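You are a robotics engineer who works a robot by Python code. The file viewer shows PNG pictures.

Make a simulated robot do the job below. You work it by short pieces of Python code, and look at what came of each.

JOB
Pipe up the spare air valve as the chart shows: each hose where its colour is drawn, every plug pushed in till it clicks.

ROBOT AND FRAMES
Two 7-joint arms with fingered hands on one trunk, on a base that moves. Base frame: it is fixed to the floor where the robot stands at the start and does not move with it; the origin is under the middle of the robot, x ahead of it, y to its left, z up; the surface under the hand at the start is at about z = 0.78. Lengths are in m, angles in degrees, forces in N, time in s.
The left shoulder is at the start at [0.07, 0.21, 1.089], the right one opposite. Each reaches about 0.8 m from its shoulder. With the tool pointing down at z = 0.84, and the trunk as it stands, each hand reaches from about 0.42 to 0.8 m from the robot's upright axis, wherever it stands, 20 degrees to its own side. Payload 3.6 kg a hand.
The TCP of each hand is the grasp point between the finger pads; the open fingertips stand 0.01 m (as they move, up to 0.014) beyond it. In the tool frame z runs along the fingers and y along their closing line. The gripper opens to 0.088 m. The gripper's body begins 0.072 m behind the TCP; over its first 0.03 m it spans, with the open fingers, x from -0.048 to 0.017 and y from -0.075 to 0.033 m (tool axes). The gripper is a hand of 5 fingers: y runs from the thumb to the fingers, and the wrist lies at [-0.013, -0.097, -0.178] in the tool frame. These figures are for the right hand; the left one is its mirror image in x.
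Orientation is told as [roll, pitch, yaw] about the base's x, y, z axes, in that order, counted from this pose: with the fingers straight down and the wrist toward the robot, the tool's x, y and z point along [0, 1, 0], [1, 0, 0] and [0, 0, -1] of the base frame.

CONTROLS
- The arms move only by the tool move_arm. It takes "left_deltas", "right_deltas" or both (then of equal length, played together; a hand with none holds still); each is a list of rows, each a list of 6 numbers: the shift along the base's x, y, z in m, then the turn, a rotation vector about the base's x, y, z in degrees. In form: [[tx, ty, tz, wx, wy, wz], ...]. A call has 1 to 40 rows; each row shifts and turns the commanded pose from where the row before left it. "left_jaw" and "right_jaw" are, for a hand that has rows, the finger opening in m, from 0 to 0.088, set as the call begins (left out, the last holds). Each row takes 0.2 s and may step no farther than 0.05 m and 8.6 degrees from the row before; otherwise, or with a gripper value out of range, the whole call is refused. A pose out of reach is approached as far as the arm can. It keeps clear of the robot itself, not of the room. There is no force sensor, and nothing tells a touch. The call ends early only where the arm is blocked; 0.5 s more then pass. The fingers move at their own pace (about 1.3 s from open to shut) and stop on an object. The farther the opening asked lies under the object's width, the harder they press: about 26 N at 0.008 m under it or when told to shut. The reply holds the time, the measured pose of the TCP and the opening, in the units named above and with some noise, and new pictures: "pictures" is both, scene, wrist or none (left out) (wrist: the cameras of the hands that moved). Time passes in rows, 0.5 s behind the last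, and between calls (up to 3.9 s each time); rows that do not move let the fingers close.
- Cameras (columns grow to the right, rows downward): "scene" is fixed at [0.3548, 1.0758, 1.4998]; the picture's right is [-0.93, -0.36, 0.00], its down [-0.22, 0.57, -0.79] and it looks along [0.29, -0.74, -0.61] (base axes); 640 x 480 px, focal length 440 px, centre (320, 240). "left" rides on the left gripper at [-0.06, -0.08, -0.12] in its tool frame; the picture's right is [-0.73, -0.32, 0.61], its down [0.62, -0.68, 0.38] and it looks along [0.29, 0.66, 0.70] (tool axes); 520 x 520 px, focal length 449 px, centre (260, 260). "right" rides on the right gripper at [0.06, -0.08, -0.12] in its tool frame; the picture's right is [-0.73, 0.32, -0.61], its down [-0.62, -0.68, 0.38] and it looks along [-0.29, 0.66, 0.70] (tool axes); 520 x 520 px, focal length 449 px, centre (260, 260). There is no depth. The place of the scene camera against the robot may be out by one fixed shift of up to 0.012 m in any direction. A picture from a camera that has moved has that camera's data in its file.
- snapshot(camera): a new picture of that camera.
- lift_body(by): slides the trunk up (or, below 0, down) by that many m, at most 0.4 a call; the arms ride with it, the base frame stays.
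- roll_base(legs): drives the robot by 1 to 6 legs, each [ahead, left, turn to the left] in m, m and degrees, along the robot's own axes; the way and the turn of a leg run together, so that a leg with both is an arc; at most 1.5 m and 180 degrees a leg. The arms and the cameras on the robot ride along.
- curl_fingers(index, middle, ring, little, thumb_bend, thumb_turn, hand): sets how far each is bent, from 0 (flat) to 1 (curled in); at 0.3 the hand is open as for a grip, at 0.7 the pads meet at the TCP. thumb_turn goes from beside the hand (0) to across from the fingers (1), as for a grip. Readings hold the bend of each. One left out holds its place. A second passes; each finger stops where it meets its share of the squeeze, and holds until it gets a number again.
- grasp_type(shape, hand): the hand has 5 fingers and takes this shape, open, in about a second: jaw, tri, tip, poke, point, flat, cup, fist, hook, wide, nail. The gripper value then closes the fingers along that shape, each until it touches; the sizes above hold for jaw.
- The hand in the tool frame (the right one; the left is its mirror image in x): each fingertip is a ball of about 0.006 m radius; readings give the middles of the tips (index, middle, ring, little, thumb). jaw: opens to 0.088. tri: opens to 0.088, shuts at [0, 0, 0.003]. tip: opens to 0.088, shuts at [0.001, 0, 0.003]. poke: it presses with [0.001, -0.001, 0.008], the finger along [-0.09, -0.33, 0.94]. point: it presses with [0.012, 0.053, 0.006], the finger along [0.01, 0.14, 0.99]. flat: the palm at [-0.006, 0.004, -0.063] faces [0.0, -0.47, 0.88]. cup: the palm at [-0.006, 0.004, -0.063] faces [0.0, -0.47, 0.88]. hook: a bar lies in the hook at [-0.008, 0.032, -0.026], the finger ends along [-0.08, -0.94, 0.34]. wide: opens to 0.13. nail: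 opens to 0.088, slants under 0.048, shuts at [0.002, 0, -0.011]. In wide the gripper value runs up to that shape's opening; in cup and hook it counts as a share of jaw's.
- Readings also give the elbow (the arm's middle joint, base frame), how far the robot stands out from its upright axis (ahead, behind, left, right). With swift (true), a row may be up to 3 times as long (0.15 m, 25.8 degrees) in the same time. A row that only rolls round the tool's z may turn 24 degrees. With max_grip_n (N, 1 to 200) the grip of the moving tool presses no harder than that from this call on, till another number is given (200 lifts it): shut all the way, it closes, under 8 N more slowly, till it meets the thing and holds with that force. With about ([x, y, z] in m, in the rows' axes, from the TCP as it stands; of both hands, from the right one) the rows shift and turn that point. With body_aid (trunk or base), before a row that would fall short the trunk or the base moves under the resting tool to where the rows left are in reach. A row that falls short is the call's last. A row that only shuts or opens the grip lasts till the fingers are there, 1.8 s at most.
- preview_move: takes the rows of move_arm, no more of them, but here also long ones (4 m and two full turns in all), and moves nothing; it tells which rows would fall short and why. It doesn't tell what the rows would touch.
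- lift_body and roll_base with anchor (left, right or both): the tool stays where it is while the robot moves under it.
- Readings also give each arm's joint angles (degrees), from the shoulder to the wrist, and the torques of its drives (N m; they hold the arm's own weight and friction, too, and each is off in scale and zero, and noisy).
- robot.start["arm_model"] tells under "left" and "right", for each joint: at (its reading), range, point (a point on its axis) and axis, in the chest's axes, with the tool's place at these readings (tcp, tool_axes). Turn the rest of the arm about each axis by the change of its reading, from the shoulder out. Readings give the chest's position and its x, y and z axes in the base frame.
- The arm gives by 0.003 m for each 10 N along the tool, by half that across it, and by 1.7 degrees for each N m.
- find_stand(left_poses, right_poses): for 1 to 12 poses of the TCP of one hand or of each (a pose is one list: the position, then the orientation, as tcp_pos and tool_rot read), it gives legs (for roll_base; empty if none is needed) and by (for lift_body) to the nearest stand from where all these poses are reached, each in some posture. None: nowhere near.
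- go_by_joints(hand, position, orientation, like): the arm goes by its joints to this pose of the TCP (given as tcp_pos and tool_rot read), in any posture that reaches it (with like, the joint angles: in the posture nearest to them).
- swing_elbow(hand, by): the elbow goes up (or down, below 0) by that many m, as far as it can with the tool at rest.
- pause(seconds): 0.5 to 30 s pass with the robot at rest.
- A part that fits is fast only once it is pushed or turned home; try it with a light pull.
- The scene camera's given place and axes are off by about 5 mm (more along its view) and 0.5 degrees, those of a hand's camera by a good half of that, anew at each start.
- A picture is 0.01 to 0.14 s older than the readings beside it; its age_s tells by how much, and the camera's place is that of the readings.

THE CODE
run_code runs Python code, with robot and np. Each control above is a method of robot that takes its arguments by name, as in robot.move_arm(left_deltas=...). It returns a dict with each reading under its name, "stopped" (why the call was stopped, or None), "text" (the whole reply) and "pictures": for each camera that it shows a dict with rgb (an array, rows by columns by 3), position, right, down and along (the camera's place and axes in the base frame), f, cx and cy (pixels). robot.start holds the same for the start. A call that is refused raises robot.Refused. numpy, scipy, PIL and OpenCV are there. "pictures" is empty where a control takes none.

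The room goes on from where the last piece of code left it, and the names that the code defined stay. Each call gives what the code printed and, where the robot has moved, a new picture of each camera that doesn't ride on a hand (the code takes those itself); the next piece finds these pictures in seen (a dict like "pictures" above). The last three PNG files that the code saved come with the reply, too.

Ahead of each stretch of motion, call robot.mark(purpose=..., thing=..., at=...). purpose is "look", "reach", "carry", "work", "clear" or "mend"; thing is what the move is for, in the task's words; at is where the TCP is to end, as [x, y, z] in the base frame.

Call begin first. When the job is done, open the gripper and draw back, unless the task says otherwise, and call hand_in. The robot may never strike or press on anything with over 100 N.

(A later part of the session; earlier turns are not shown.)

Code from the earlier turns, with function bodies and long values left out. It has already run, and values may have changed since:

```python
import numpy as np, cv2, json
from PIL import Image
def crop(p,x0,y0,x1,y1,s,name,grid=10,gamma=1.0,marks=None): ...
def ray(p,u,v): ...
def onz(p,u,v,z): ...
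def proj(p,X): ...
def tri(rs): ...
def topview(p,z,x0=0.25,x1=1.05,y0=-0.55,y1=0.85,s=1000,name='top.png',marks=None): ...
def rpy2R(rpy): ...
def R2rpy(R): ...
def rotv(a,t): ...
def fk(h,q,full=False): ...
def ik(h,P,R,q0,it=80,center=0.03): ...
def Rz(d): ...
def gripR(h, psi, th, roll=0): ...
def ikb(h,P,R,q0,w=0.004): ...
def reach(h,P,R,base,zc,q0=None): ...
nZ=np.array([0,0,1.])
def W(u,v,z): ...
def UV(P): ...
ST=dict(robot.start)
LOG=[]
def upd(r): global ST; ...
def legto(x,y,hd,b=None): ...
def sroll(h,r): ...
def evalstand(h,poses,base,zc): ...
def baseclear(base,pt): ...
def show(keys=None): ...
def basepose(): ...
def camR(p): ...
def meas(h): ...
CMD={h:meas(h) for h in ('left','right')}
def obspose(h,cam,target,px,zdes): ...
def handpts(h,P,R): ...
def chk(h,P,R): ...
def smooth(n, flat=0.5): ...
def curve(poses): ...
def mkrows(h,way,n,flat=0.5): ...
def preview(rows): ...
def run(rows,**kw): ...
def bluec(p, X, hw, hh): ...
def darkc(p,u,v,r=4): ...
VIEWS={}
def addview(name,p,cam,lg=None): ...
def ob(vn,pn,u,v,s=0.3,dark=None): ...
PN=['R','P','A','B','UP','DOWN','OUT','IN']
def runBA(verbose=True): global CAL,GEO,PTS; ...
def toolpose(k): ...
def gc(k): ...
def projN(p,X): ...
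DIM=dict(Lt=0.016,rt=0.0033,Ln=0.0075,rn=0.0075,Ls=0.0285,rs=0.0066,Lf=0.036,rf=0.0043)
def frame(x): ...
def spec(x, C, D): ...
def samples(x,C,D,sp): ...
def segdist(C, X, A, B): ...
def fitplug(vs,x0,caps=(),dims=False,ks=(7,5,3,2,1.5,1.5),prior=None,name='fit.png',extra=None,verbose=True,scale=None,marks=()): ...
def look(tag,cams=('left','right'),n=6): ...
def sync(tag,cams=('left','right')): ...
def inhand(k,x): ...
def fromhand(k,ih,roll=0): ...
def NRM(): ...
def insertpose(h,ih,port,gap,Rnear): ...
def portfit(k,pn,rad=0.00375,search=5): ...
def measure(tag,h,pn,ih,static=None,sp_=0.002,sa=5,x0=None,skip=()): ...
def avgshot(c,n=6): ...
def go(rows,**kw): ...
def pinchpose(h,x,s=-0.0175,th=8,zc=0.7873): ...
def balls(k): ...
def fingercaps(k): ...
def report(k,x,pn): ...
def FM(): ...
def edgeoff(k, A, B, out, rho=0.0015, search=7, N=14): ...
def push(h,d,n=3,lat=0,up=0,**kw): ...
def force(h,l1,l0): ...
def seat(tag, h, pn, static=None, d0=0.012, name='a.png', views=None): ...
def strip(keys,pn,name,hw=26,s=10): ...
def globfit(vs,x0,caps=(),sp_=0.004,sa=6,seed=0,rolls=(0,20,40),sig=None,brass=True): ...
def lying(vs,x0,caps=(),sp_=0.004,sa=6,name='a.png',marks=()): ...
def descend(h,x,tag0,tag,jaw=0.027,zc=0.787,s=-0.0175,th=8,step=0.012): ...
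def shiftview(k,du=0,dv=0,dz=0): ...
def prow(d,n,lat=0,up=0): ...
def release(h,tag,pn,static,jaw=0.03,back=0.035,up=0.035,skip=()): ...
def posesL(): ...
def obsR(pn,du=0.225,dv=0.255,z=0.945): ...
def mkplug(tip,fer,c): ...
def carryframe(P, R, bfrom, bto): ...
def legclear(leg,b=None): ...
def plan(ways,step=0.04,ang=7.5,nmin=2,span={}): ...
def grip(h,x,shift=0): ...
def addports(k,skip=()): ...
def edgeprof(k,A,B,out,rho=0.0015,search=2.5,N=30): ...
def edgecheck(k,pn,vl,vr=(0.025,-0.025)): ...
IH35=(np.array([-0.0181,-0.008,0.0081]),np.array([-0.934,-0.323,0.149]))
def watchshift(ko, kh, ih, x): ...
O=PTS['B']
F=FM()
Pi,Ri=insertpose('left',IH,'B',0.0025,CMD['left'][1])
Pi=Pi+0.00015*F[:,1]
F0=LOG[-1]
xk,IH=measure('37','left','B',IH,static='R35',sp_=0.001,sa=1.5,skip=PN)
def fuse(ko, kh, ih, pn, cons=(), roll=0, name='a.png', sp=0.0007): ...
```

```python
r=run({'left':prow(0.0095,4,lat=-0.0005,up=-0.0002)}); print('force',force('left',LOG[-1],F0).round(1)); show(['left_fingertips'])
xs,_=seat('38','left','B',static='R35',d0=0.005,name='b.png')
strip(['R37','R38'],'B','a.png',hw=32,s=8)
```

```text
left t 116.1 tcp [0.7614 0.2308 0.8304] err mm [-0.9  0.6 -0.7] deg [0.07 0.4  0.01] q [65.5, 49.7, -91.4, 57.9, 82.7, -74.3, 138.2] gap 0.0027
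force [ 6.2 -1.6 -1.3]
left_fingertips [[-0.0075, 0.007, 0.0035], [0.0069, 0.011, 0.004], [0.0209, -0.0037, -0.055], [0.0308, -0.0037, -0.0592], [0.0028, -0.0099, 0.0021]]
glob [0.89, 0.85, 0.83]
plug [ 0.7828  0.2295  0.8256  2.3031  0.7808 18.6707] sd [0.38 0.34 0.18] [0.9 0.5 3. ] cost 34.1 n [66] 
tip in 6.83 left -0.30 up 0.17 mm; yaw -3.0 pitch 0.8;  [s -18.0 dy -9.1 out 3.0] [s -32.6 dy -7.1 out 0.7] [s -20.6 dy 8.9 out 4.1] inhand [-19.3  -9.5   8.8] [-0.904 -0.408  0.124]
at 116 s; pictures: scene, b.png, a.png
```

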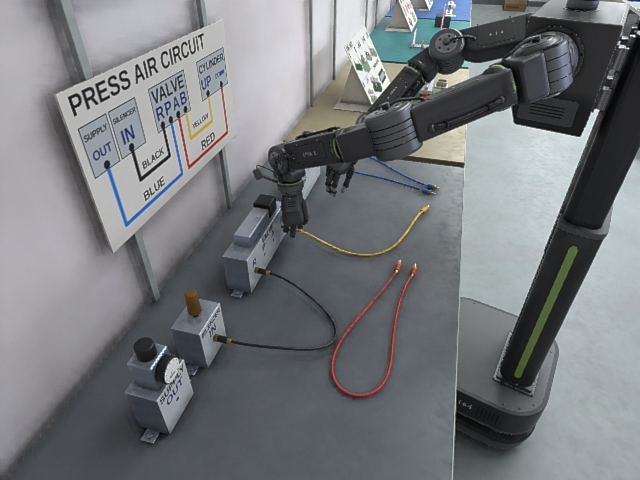

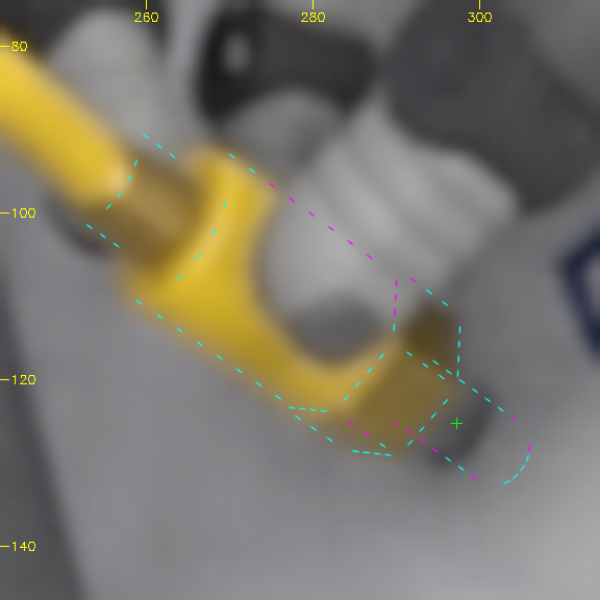

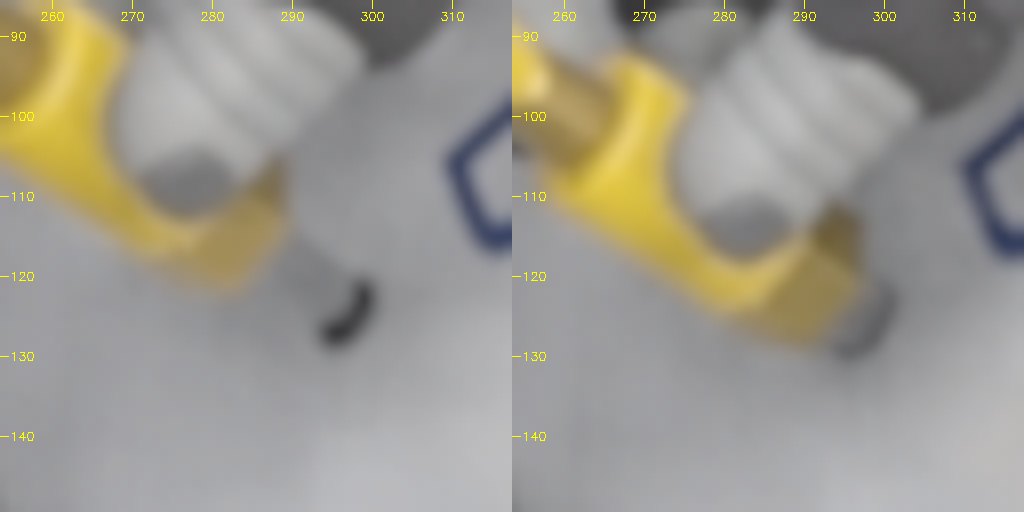

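```python
r=run({'left':prow(0.0145,6,lat=-0.0015)}); print('force',force('left',LOG[-1],F0).round(1)); show(['left_fingertips'])
xs,_=seat('39','left','B',static='R35',d0=0.014,name='b.png')
strip(['R38','R39'],'B','a.png',hw=36,s=8)
```

```text
left t 118.1 tcp [0.7744 0.2344 0.8327] err mm [-2.5  4.3  1.6] deg [0.25 0.29 0.1 ] q [65.9, 46.5, -90.7, 51.2, 83.2, -75.0, 134.6] gap 0.0014
force [ 5.6 -6.7 -7. ]
left_fingertips [[-0.0075, 0.0019, 0.0033], [0.0079, 0.0115, 0.0041], [0.0209, -0.0037, -0.055], [0.0308, -0.0037, -0.0592], [0.0076, -0.0044, -0.0004]]
glob [0.88, 0.86, 0.85]
plug [ 0.7869  0.2294  0.8246  5.8119  3.9138 13.7335] sd [0.36 0.34 0.25] [0.6 0.6 2.9] cost 30.2 n [60] 
tip in 10.88 left 0.07 up -0.09 mm; yaw 0.5 pitch 3.9;  [s -5.1 dy -6.6 out 7.8] [s -23.0 dy -9.4 out 6.1] [s -16.8 dy 4.1 out 10.9] inhand [-9.  -6.7 11.4] [-0.923 -0.382  0.051]
at 118 s; pictures: scene, b.png, a.png
```

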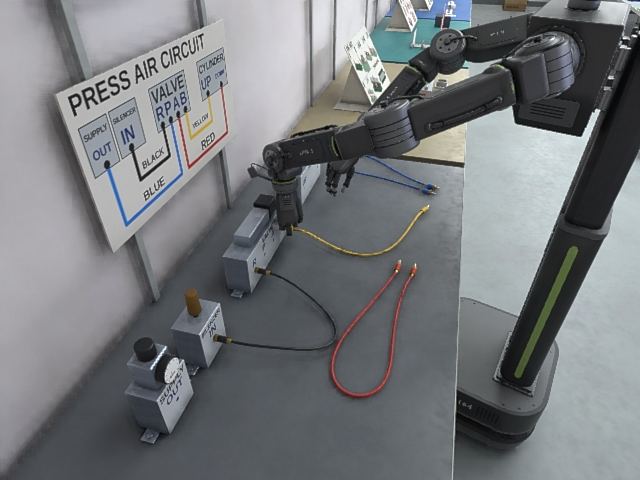

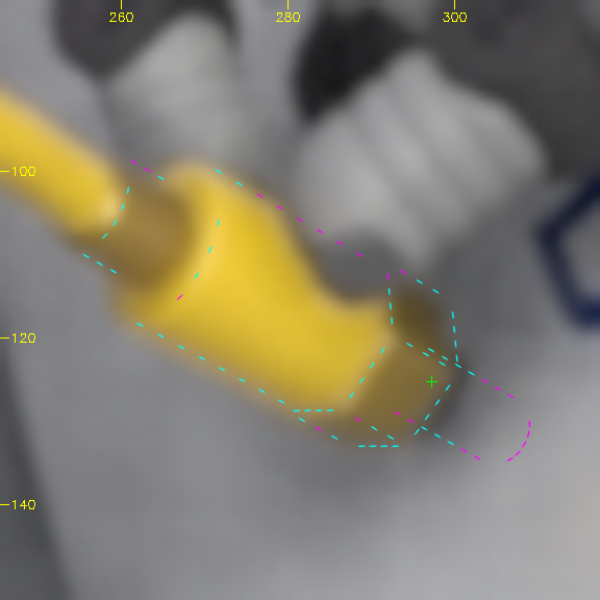

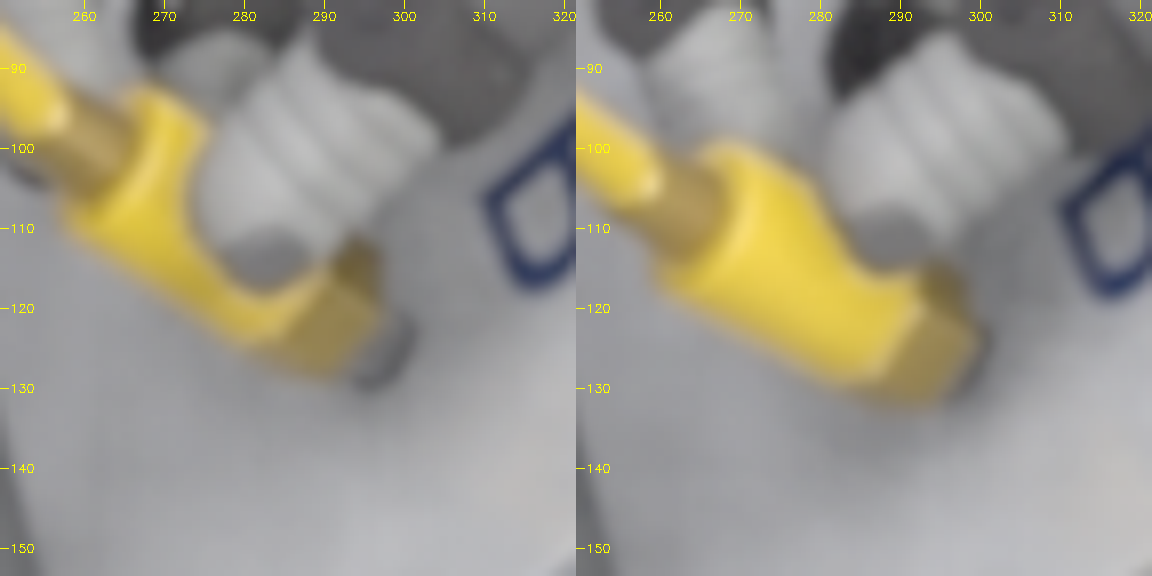

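```python
def regrippose(h,pn,depth,roll,s=-0.0165,zoff=0.0015):
    R=gripR(h,GEO[1],8,roll); G=PTS[pn]+NRM()*(depth-DIM['Lt']+s)
    return G-R@np.array([0,-0.001,zoff]),R
Pn,Rn=regrippose('left','B',0.010,-30)
robot.mark(purpose='mend',thing='yellow hose plug half in valve port B',at=list(map(float,Pn)))
r=run({'left':[[0]*6]+prow(-0.004,2,lat=0.002,up=0.001)+[[0]*6]},left_jaw=0.03); show(['left_fingertips'])
xs,_=seat('40','left','B',static='R35',d0=0.010,name='b.png')
strip(['R39','R40'],'B','a.png',hw=40,s=7)
```

```text
left t 120.4 tcp [0.7729 0.2325 0.831 ] err mm [ 0.2  0.8 -1.1] deg [ 0.11  0.12 -0.05] q [65.7, 47.4, -90.7, 53.3, 82.9, -74.6, 135.7] gap 0.0308
left_fingertips [[-0.0078, 0.0208, 0.004], [0.0075, 0.0213, 0.0034], [0.0205, -0.0068, -0.0471], [0.0312, -0.0066, -0.0534], [-0.0021, -0.0247, 0.0036]]
glob [0.96, 0.96, 0.93]
plug [ 0.7854  0.2296  0.8253  2.6978  3.3068 28.7456] sd [0.39 0.31 0.18] [0.9 0.6 5.2] cost 19.4 n [52] 
tip in 9.45 left -0.43 up 0.52 mm; yaw -2.6 pitch 3.3;  [s -13.9 dy -20.1 out 2.9] [s -28.0 dy -14.7 out 2.3] [s -0.0 dy 19.6 out 4.5] inhand [-10.8  -5.1   8.1] [-0.904 -0.419  0.085]
at 120 s; pictures: scene, b.png, a.png
```

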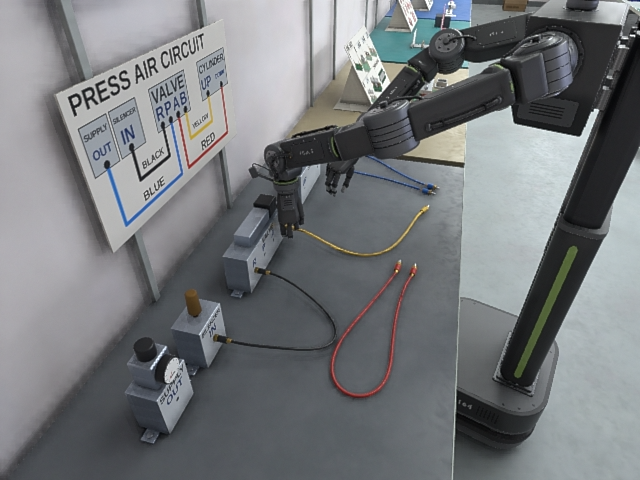

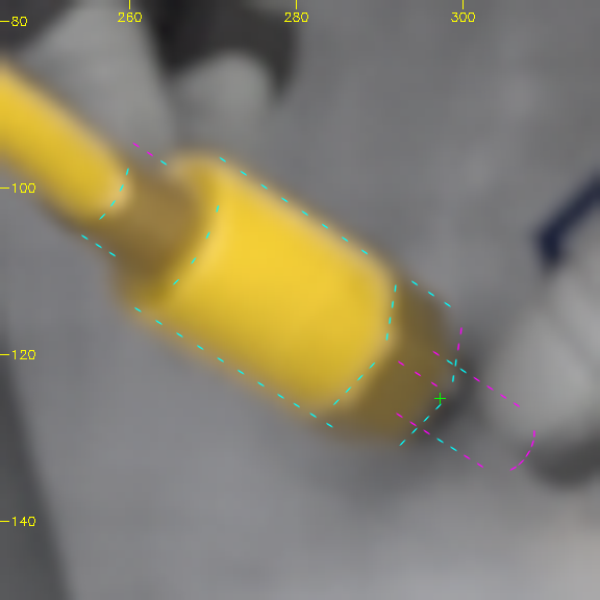

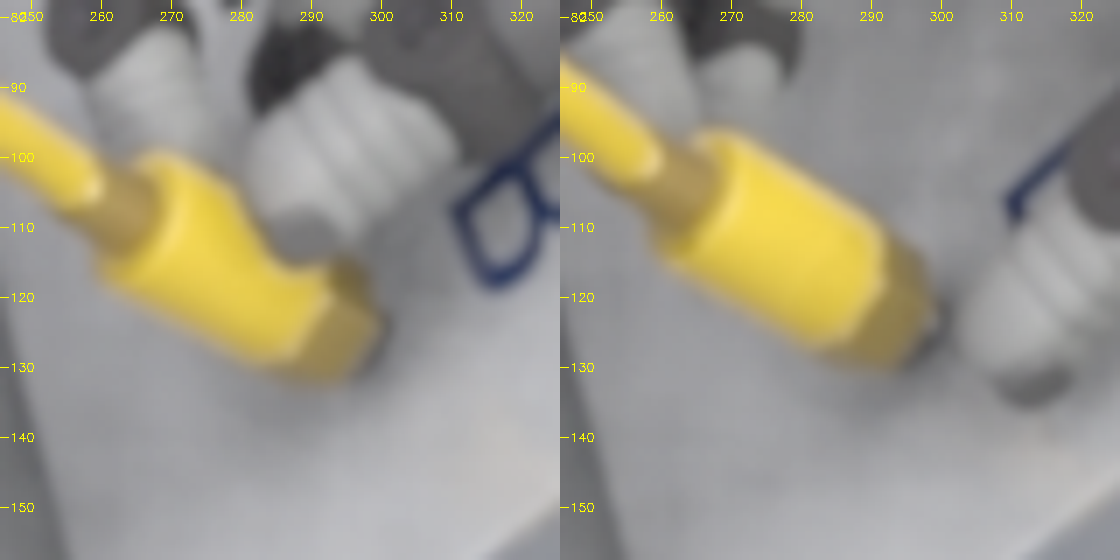

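```python
sync('40',('left',))
Pn,Rn=regrippose('left','B',0.0095,-30,s=-0.017); Pn=Pn+np.array([0,0,-0.0007])+0.0007*FM()[:,1]
r=go(plan({'left':[(Pn,Rn)]},step=0.006,ang=6)); show(['left_fingertips']); F0=LOG[-1]
xs,_=seat('41','left','B',static='R35',d0=0.0095,name='b.png')
crop(VIEWS['L41']['p'],160,220,400,440,4,'a.png',grid=20,gamma=0.8,marks=projN(gc('L41'),[xs[:3]+frame(xs)[0]*s for s in(-0.008,-0.028,-0.0355)]))
```

```text
left t 121.8 tcp [0.7701 0.2302 0.8267] err mm [2.  0.1 1. ] deg [-0.22  0.24  0.24] q [64.7, 55.8, -94.1, 69.0, 74.3, -60.3, 130.9] gap 0.0287
left_fingertips [[-0.0078, 0.0208, 0.004], [0.0075, 0.0213, 0.0034], [0.0205, -0.0068, -0.0471], [0.0312, -0.0066, -0.0534], [-0.0003, -0.0222, 0.0031]]
glob [0.78, 0.78, 0.76]
plug [ 0.7823  0.2287  0.8255  7.8362  0.8764 26.4328] sd [1.16 0.53 0.21] [1.9 1.  5.4] cost 14.9 n [39] 
tip in 6.29 left 0.28 up 0.13 mm; yaw 2.5 pitch 0.9;  [s -4.3 dy -23.2 out 0.4] [s -19.6 dy -24.1 out -0.6] [s -12.9 dy 19.6 out 0.4] inhand [-12.6  -2.3   4.8] [-0.994  0.025  0.103]
at 122 s; pictures: scene, b.png, a.png
```

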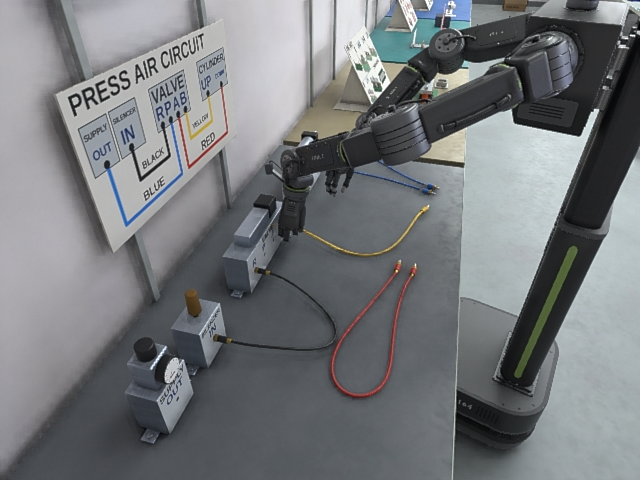

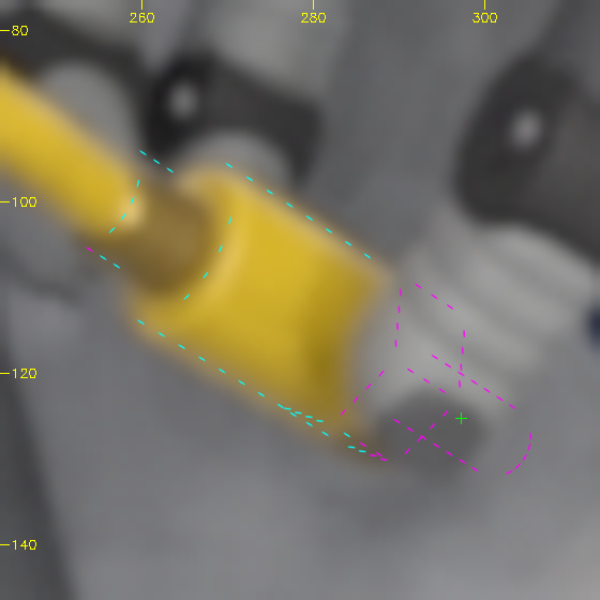

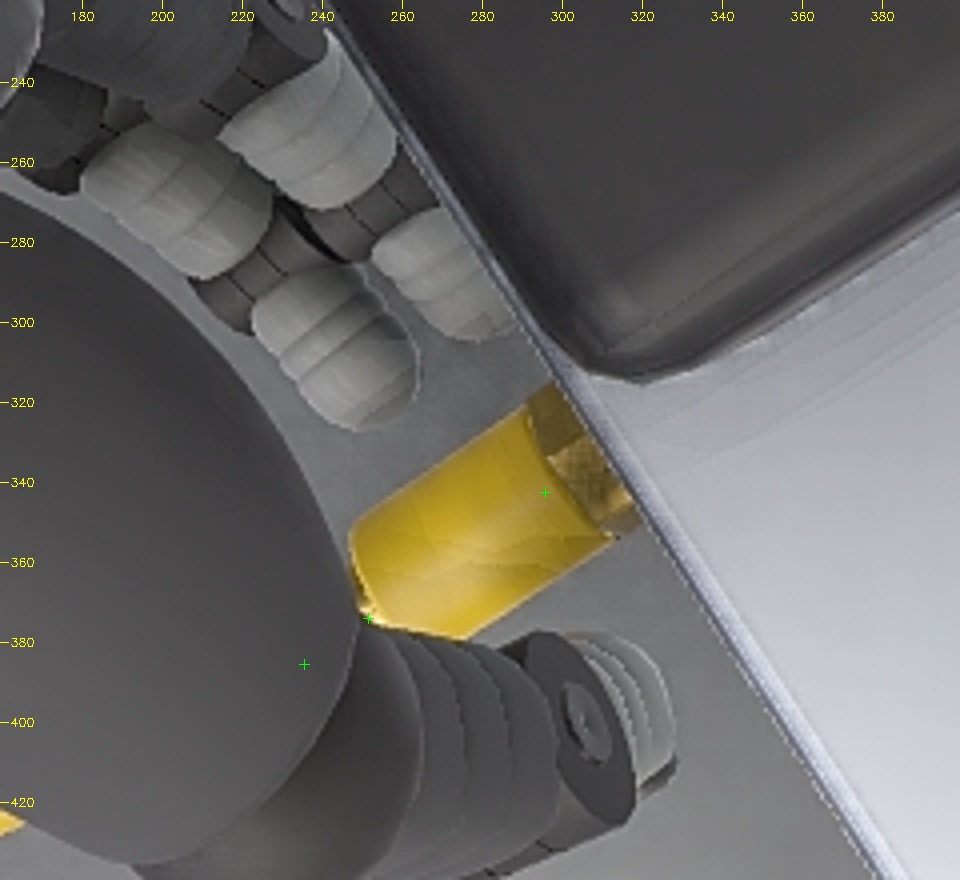

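```python
r=run({'left':[[0]*6]},left_jaw=0.007,max_grip_n=24); show(['left_fingertips']); print('force',force('left',LOG[-1],F0).round(1))
xs,_=seat('42','left','B',static='R35',d0=0.0095,name='b.png')
crop(VIEWS['L42']['p'],160,220,400,440,3,'a.png',grid=20,gamma=0.8)
```

```text
left t 123.3 tcp [0.77   0.2299 0.8269] err mm [ 1.9 -0.2  1.2] deg [-0.22  0.24  0.24] q [64.7, 55.9, -94.1, 69.0, 74.4, -60.3, 130.9] gap 0.0099
left_fingertips [[-0.007, 0.0103, 0.0036], [0.0086, 0.0102, 0.0034], [0.0213, -0.0057, -0.0516], [0.0295, -0.007, -0.0563], [-0.0007, -0.0109, 0.0032]]
force [-0.4  0.4 -0.8]
glob [0.7, 0.69, 0.69]
plug [ 0.7838  0.2293  0.8256  4.3694  0.7354 10.2018] sd [0.35 0.31 0.17] [0.7 0.5 5.2] cost 17.1 n [46] 
tip in 7.88 left -0.13 up 0.11 mm; yaw -0.9 pitch 0.7;  [s -7.7 dy -11.7 out 0.2] [s -23.2 dy -11.2 out -1.7] [s -13.5 dy 9.6 out -0.1] inhand [-14.3  -1.6   4.9] [-0.99  -0.026  0.135]
at 123 s; pictures: scene, b.png, a.png
```

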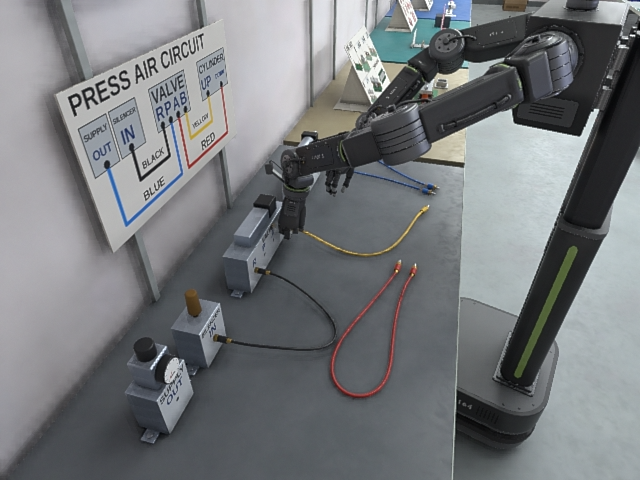

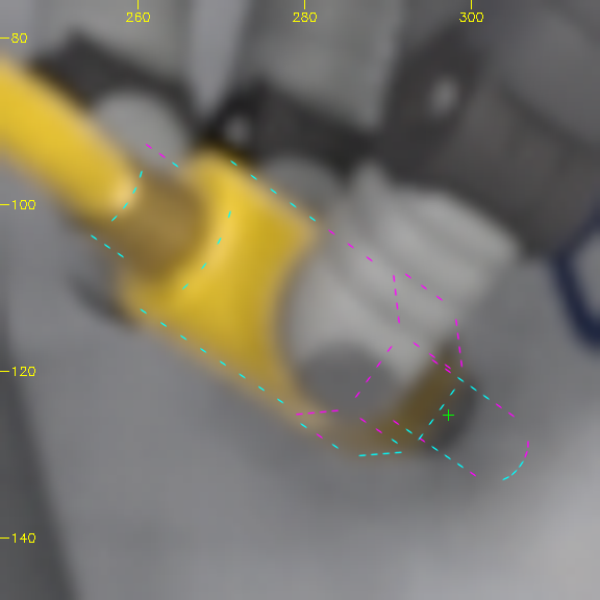

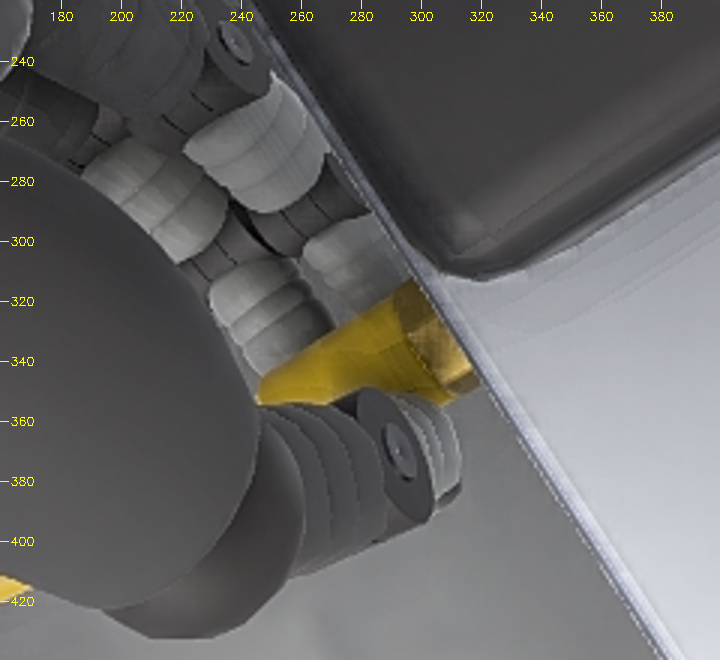

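```python
robot.mark(purpose='work',thing='push yellow hose plug into valve port B',at=list(map(float,CMD['left'][0]+0.007*NRM())))
r=run({'left':prow(0.0135,5,lat=-0.002)}); print('force',force('left',LOG[-1],F0).round(1)); show(['left_fingertips'])
xs,_=seat('43','left','B',static='R35',d0=0.014,name='b.png')
strip(['R42','R43'],'B','a.png',hw=36,s=8)
```

```text
left t 124.9 tcp [0.7771 0.2309 0.8251] err mm [-4.6  1.6 -0.6] deg [-0.16  0.59  0.34] q [64.7, 53.3, -93.3, 64.2, 75.7, -60.9, 128.0] gap 0.0114
force [14.  -1.9 -0.9]
left_fingertips [[-0.007, 0.0103, 0.0036], [0.0086, 0.0102, 0.0034], [0.0211, -0.0034, -0.0546], [0.0308, -0.005, -0.0594], [0.0039, -0.011, 0.0022]]
glob [0.61, 0.58, 0.58]
plug [ 0.786   0.2295  0.8248  3.0004  2.6683 59.4285] sd [0.49 0.39 0.3 ] [0.9 0.6 8.4] cost 19.7 n [38] 
tip in 10.02 left -0.51 up -0.16 mm; yaw -2.3 pitch 2.7;  [s -2.7 dy -12.4 out -0.4] [s -18.2 dy -11.3 out -2.0] [s -12.2 dy 9.5 out -0.1] inhand [-8.9 -2.3  3.5] [-0.991 -0.068  0.113]
at 125 s; pictures: scene, b.png, a.png
```

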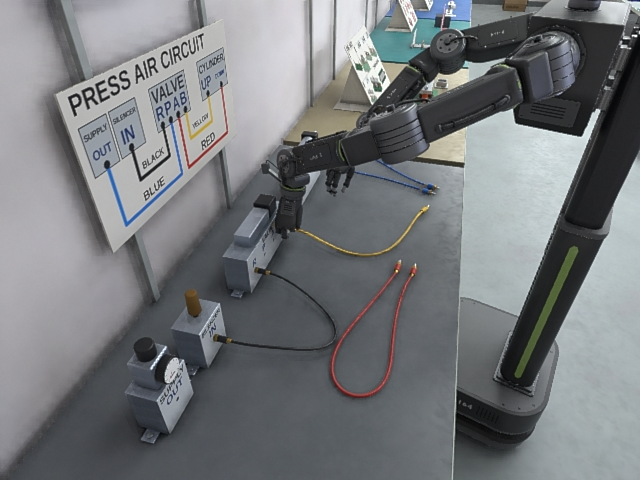

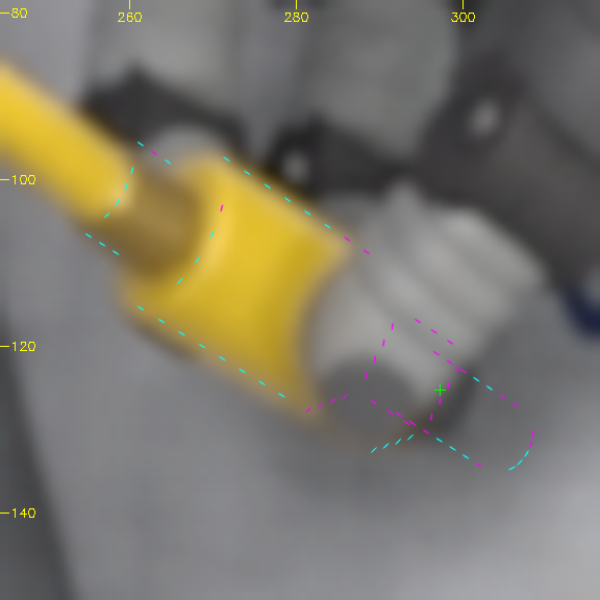

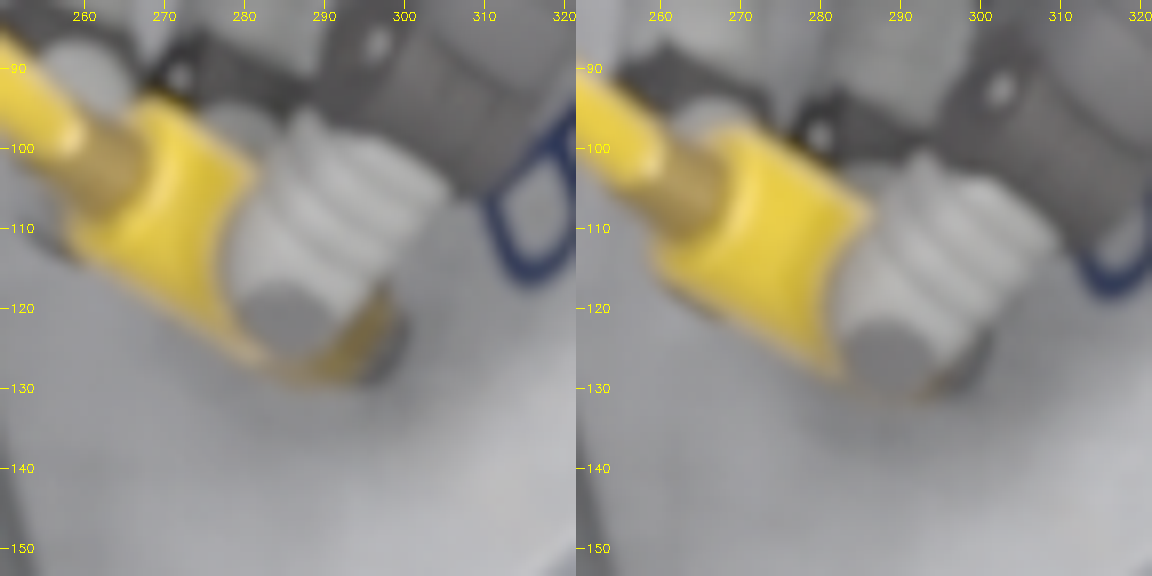

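```python
robot.mark(purpose='mend',thing='yellow hose plug half in valve port B',at=list(map(float,CMD['left'][0]-0.0155*NRM())))
r=run({'left':[[0]*6]+prow(-0.0165,4,lat=0.002,up=0.0003)},left_jaw=0.022); show(['left_fingertips']); F0=LOG[-1]
xs,_=seat('44','left','B',static='R35',d0=0.010,name='b.png')
crop(VIEWS['L44']['p'],160,220,400,440,3,'a.png',grid=20,gamma=0.8)
```

```text
left t 127.4 tcp [0.7652 0.2294 0.827 ] err mm [ 0.1 -0.4  1. ] deg [-0.22  0.15  0.29] q [64.3, 56.4, -93.5, 70.0, 73.7, -60.5, 131.4] gap 0.0205
left_fingertips [[-0.0069, 0.017, 0.0045], [0.0072, 0.0167, 0.0028], [0.0202, -0.0062, -0.0499], [0.031, -0.0065, -0.0558], [0.0007, -0.0176, 0.0033]]
glob [0.65, 0.65, 0.65]
plug [ 0.7847  0.2293  0.8255  4.7285  1.5875 64.3057] sd [0.36 0.32 0.17] [0.7 0.6 7.6] cost 16.3 n [42] 
tip in 8.75 left -0.09 up 0.23 mm; yaw -0.6 pitch 1.6;  [s -12.3 dy -18.5 out -0.2] [s -26.5 dy -17.9 out -0.2] [s -19.0 dy 16.2 out 0.2] inhand [-18.6  -1.9   5.8] [-0.992 -0.027  0.12 ]
at 127 s; pictures: scene, b.png, a.png
```

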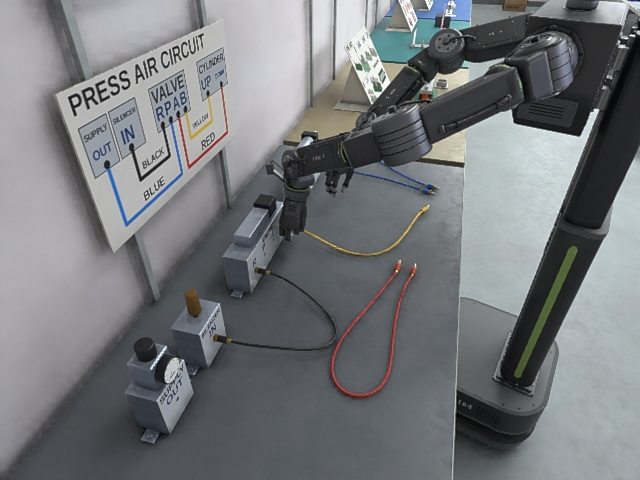

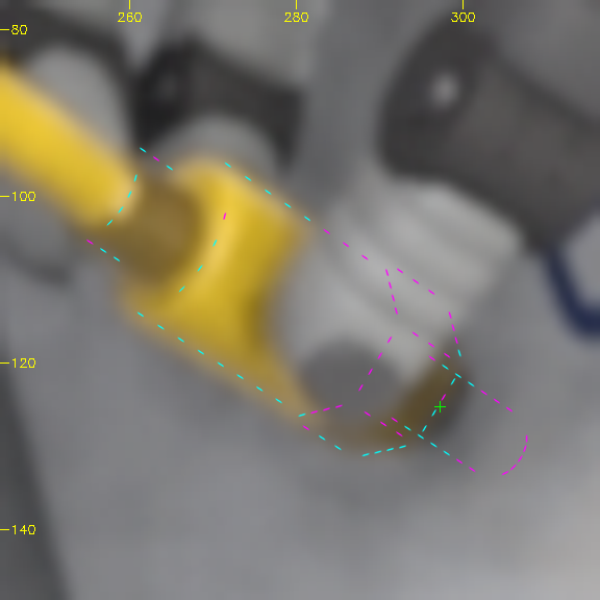

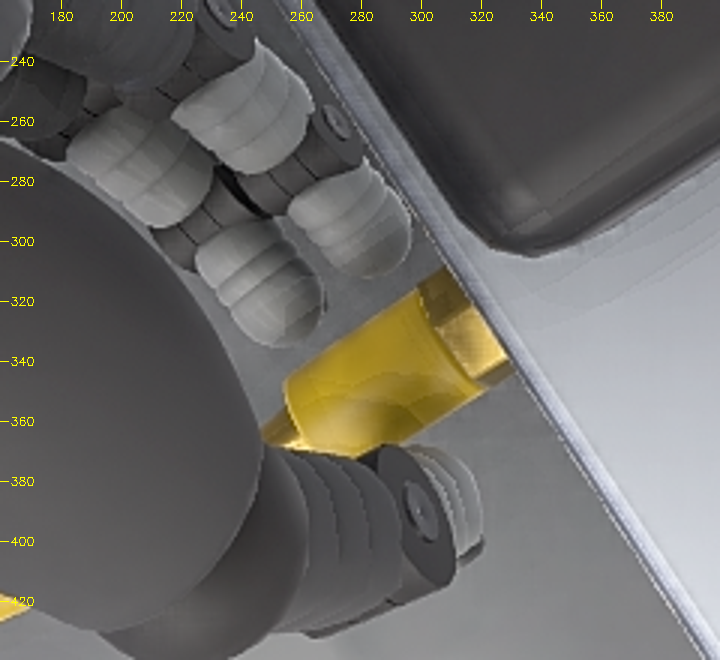

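```python
R=CMD['left'][1]; d=0.0018*NRM()+0.0008*R[:,2]-0.0005*R[:,1]
r=run({'left':[list(map(float,np.r_[d,0,0,0]))]})
r=run({'left':[[0]*6]},left_jaw=0.0,max_grip_n=30); show(['left_fingertips']); F0=LOG[-1]
look('45'); VIEWS['R45']['P'],VIEWS['R45']['R']=toolpose('R35')
crop(VIEWS['L45']['p'],160,220,400,440,3,'c.png',grid=20,gamma=0.8)
tp=np.array(ST['left_fingertips'])
assert abs(tp[0,1]-tp[1,1])<0.0025 and ST['left_finger_gap']>0.007
robot.mark(purpose='work',thing='push yellow hose plug into valve port B',at=list(map(float,CMD['left'][0]+0.007*NRM())))
r=run({'left':prow(0.015,5,lat=-0.002)}); print('force',force('left',LOG[-1],F0).round(1)); show(['left_fingertips'])
xs,_=seat('46','left','B',static='R35',d0=0.014,name='b.png')
strip(['R45','R46'],'B','a.png',hw=36,s=8)
```

```text
left t 128.2 tcp [0.7676 0.2293 0.8248] err mm [ 0.5  0.2 -0.8] deg [-0.22  0.24  0.24] q [64.3, 55.9, -93.3, 69.2, 74.0, -60.5, 130.9] gap 0.0199
left t 129.6 tcp [0.7679 0.229  0.8253] err mm [ 0.8 -0.1 -0.3] deg [-0.22  0.15  0.09] q [64.3, 56.0, -93.3, 69.2, 74.0, -60.5, 130.9] gap 0.0062
left_fingertips [[-0.0073, 0.01, 0.0029], [0.0083, 0.0101, 0.0029], [0.0194, -0.0048, -0.0512], [0.0293, -0.0066, -0.0561], [0.0014, -0.0107, 0.0028]]
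Traceback (most recent call last):
  File "code77", line 8, in <module>
    assert abs(tp[0,1]-tp[1,1])<0.0025 and ST['left_finger_gap']>0.007
           ^^^^^^^^^^^^^^^^^^^^^^^^^^^^^^^^^^^^^^^^^^^^^^^^^^^^^^^^^^^
AssertionError
at 130 s; pictures: scene, c.png
```

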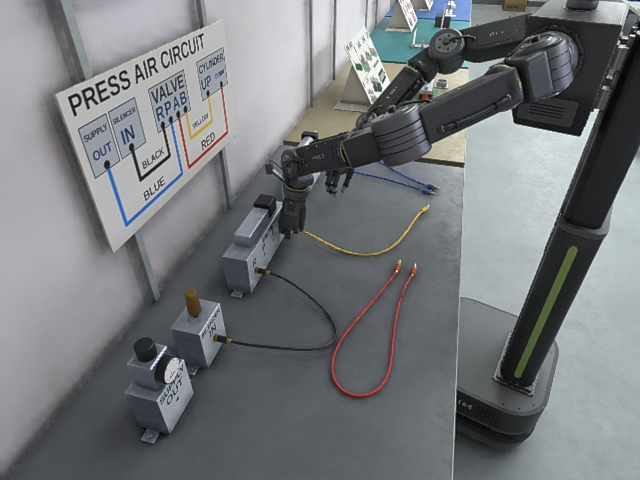

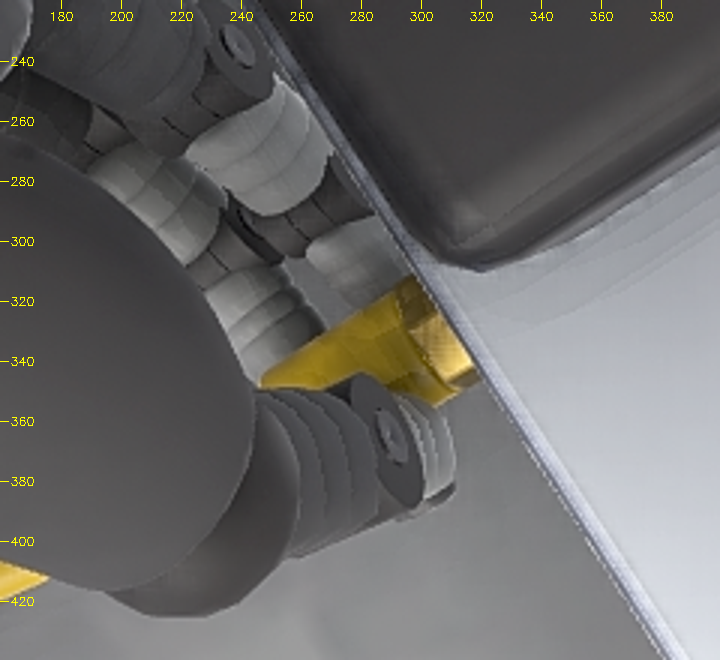

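```python
robot.mark(purpose='work',thing='push yellow hose plug into valve port B',at=list(map(float,CMD['left'][0]+0.007*NRM())))
r=run({'left':prow(0.015,5,lat=-0.002)}); print('force',force('left',LOG[-1],F0).round(1)); show(['left_fingertips'])
xs,_=seat('46','left','B',static='R35',d0=0.014,name='b.png')
strip(['R45','R46'],'B','a.png',hw=36,s=8)
```

```text
left t 131.0 tcp [0.774  0.2295 0.8262] err mm [-8.2  1.   0.6] deg [-0.19  0.85  0.39] q [64.2, 53.3, -92.7, 64.2, 75.6, -61.3, 128.0] gap 0.0062
force [20.2 -1.5  0.9]
left_fingertips [[-0.0073, 0.01, 0.0029], [0.0092, 0.0106, 0.003], [0.0213, -0.005, -0.0539], [0.0299, -0.0058, -0.0567], [0.0064, -0.0095, 0.0019]]
glob [0.61, 0.58, 0.57]
plug [ 0.7892  0.2296  0.8255  8.5418 -2.4518 39.8755] sd [0.33 0.34 0.24] [0.5 0.4 6. ] cost 15.7 n [38] 
tip in 13.20 left 0.72 up -0.74 mm; yaw 3.2 pitch -2.5;  [s -7.3 dy -11.9 out -0.1] [s -23.6 dy -13.4 out -2.4] [s -22.1 dy 6.8 out -1.1] inhand [-15.3  -1.5   3.9] [-0.989  0.057  0.138]
at 131 s; pictures: scene, b.png, a.png
```

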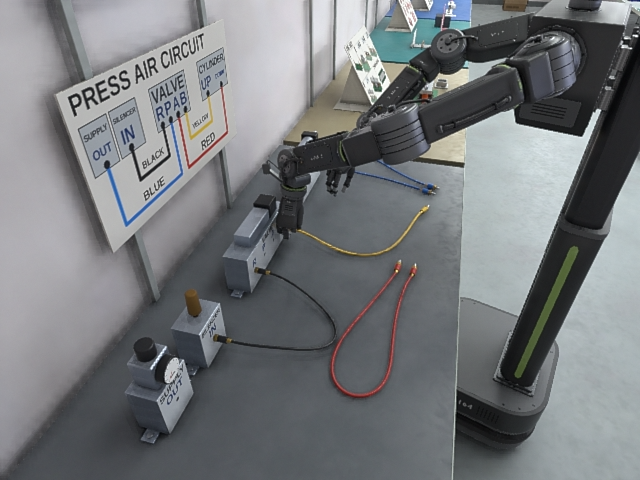

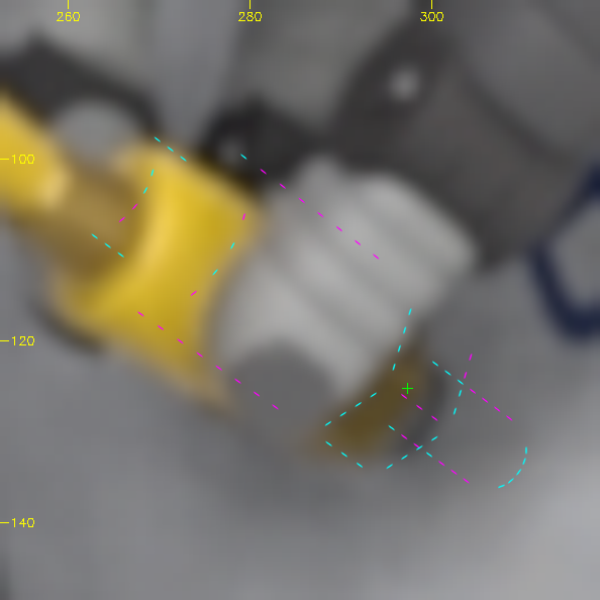

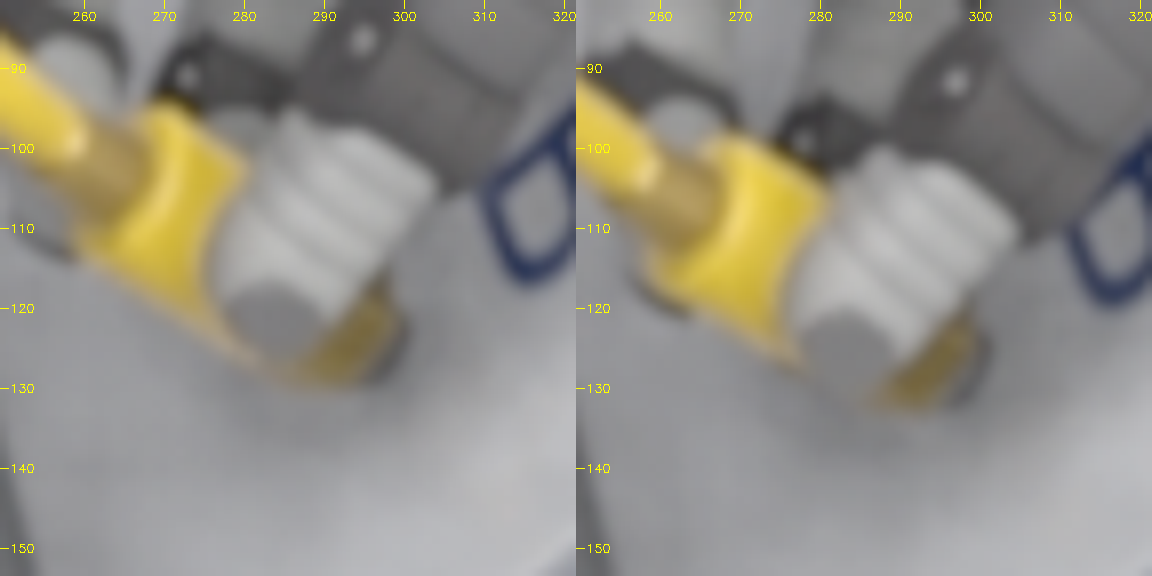

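```python
r=run({'left':prow(0.0015,2,lat=-0.0005,up=0.0022)+prow(0.0015,2,lat=-0.0018,up=0)}); print('force',force('left',LOG[-1],F0).round(1)); show(['left_fingertips'])
look('47'); VIEWS['R47']['P'],VIEWS['R47']['R']=toolpose('R35')
strip(['R45','R46','R47'],'B','a.png',hw=36,s=7)
crop(VIEWS['L47']['p'],160,220,400,440,3,'c.png',grid=20,gamma=0.8)
```

```text
left t 132.0 tcp [0.7761 0.2288 0.8256] err mm [-9.3  2.3 -2.2] deg [-0.01  1.04  0.49] q [64.3, 52.8, -92.6, 63.5, 75.6, -61.7, 127.8] gap 0.0062
force [22.6 -4.3  5.8]
left_fingertips [[-0.0073, 0.01, 0.0029], [0.0092, 0.0106, 0.003], [0.0213, -0.005, -0.0539], [0.0299, -0.0058, -0.0567], [0.0073, -0.0087, 0.0007]]
at 132 s; pictures: scene, a.png, c.png
```

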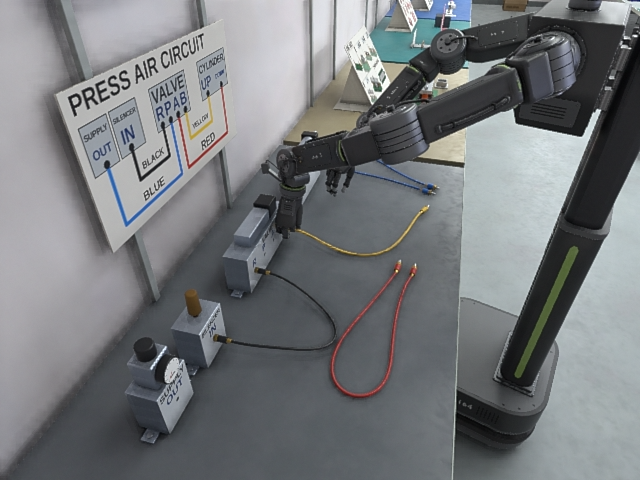

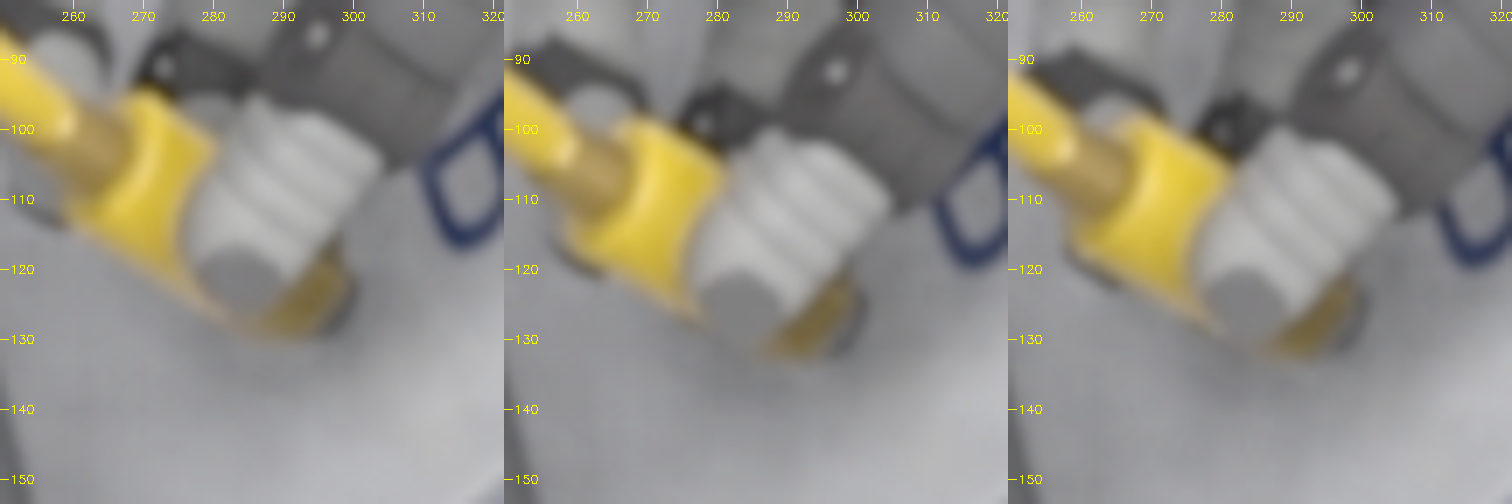

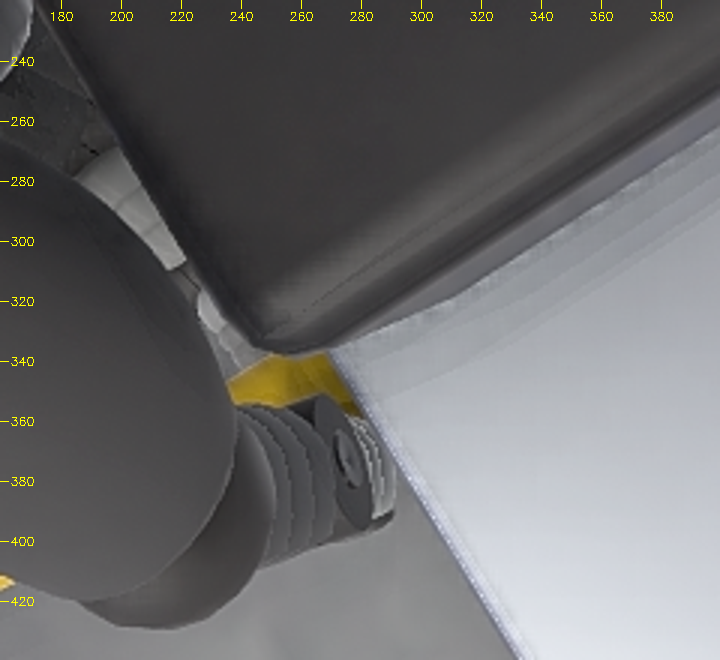

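```python
def overlay(k,x,box,s):
    c=gc(k); sp=spec(x,c['position'],DIM); X,T=samples(x,c['position'],DIM,sp); U=projN(c,X)
    a=crop(c,*box,s,None,grid=20,gamma=0.7)
    for u in U: cv2.circle(a,tuple(((u-box[:2]+0.5)*s).astype(int)),1,(0,255,255),-1)
    O=PTS['B'];F=FM()
    for u in projN(c,[O+F@[0,v,0.0545] for v in np.linspace(-0.03,0.02,26)]): cv2.circle(a,tuple(((u-box[:2]+0.5)*s).astype(int)),1,(255,0,0),-1)
    return a
xi=np.r_[PTS['B']-0.0048*NRM(),GEO[1],0,20]
Image.fromarray(np.hstack([overlay(k,xi,np.array([215,290,340,400]),4) for k in('L44','L45','L46','L47')])).save('a.png')
for k in('R44','R45','R46','R47'):
    f=portfit(k,'A'); print(k,f and (f[0].round(2),round(f[2],3)), bluec(gc(k),PTS['B']+[0,0,0.02],0.012,0.012))
crop(VIEWS['R47']['p'],200,0,420,200,5,'b.png',grid=20,gamma=0.7)
crop(avgshot('scene'),250,150,330,250,9,'c.png',grid=20,gamma=0.7)
```

```text
R44 (array([278.5,  76.5]), np.float64(1.869)) (np.float64(322.0965273690406), np.float64(104.04708652148322))
R45 (array([276.32,  67.35]), np.float64(0.219)) (np.float64(321.149721448468), np.float64(104.4874651810585))
R46 (array([280.5 ,  75.68]), np.float64(0.174)) (np.float64(322.4073298429319), np.float64(107.30157068062827))
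R47 (array([280.5 ,  75.58]), np.float64(0.224)) (np.float64(323.14509803921567), np.float64(107.7437908496732))
at 132 s; pictures: a.png, b.png, c.png
```

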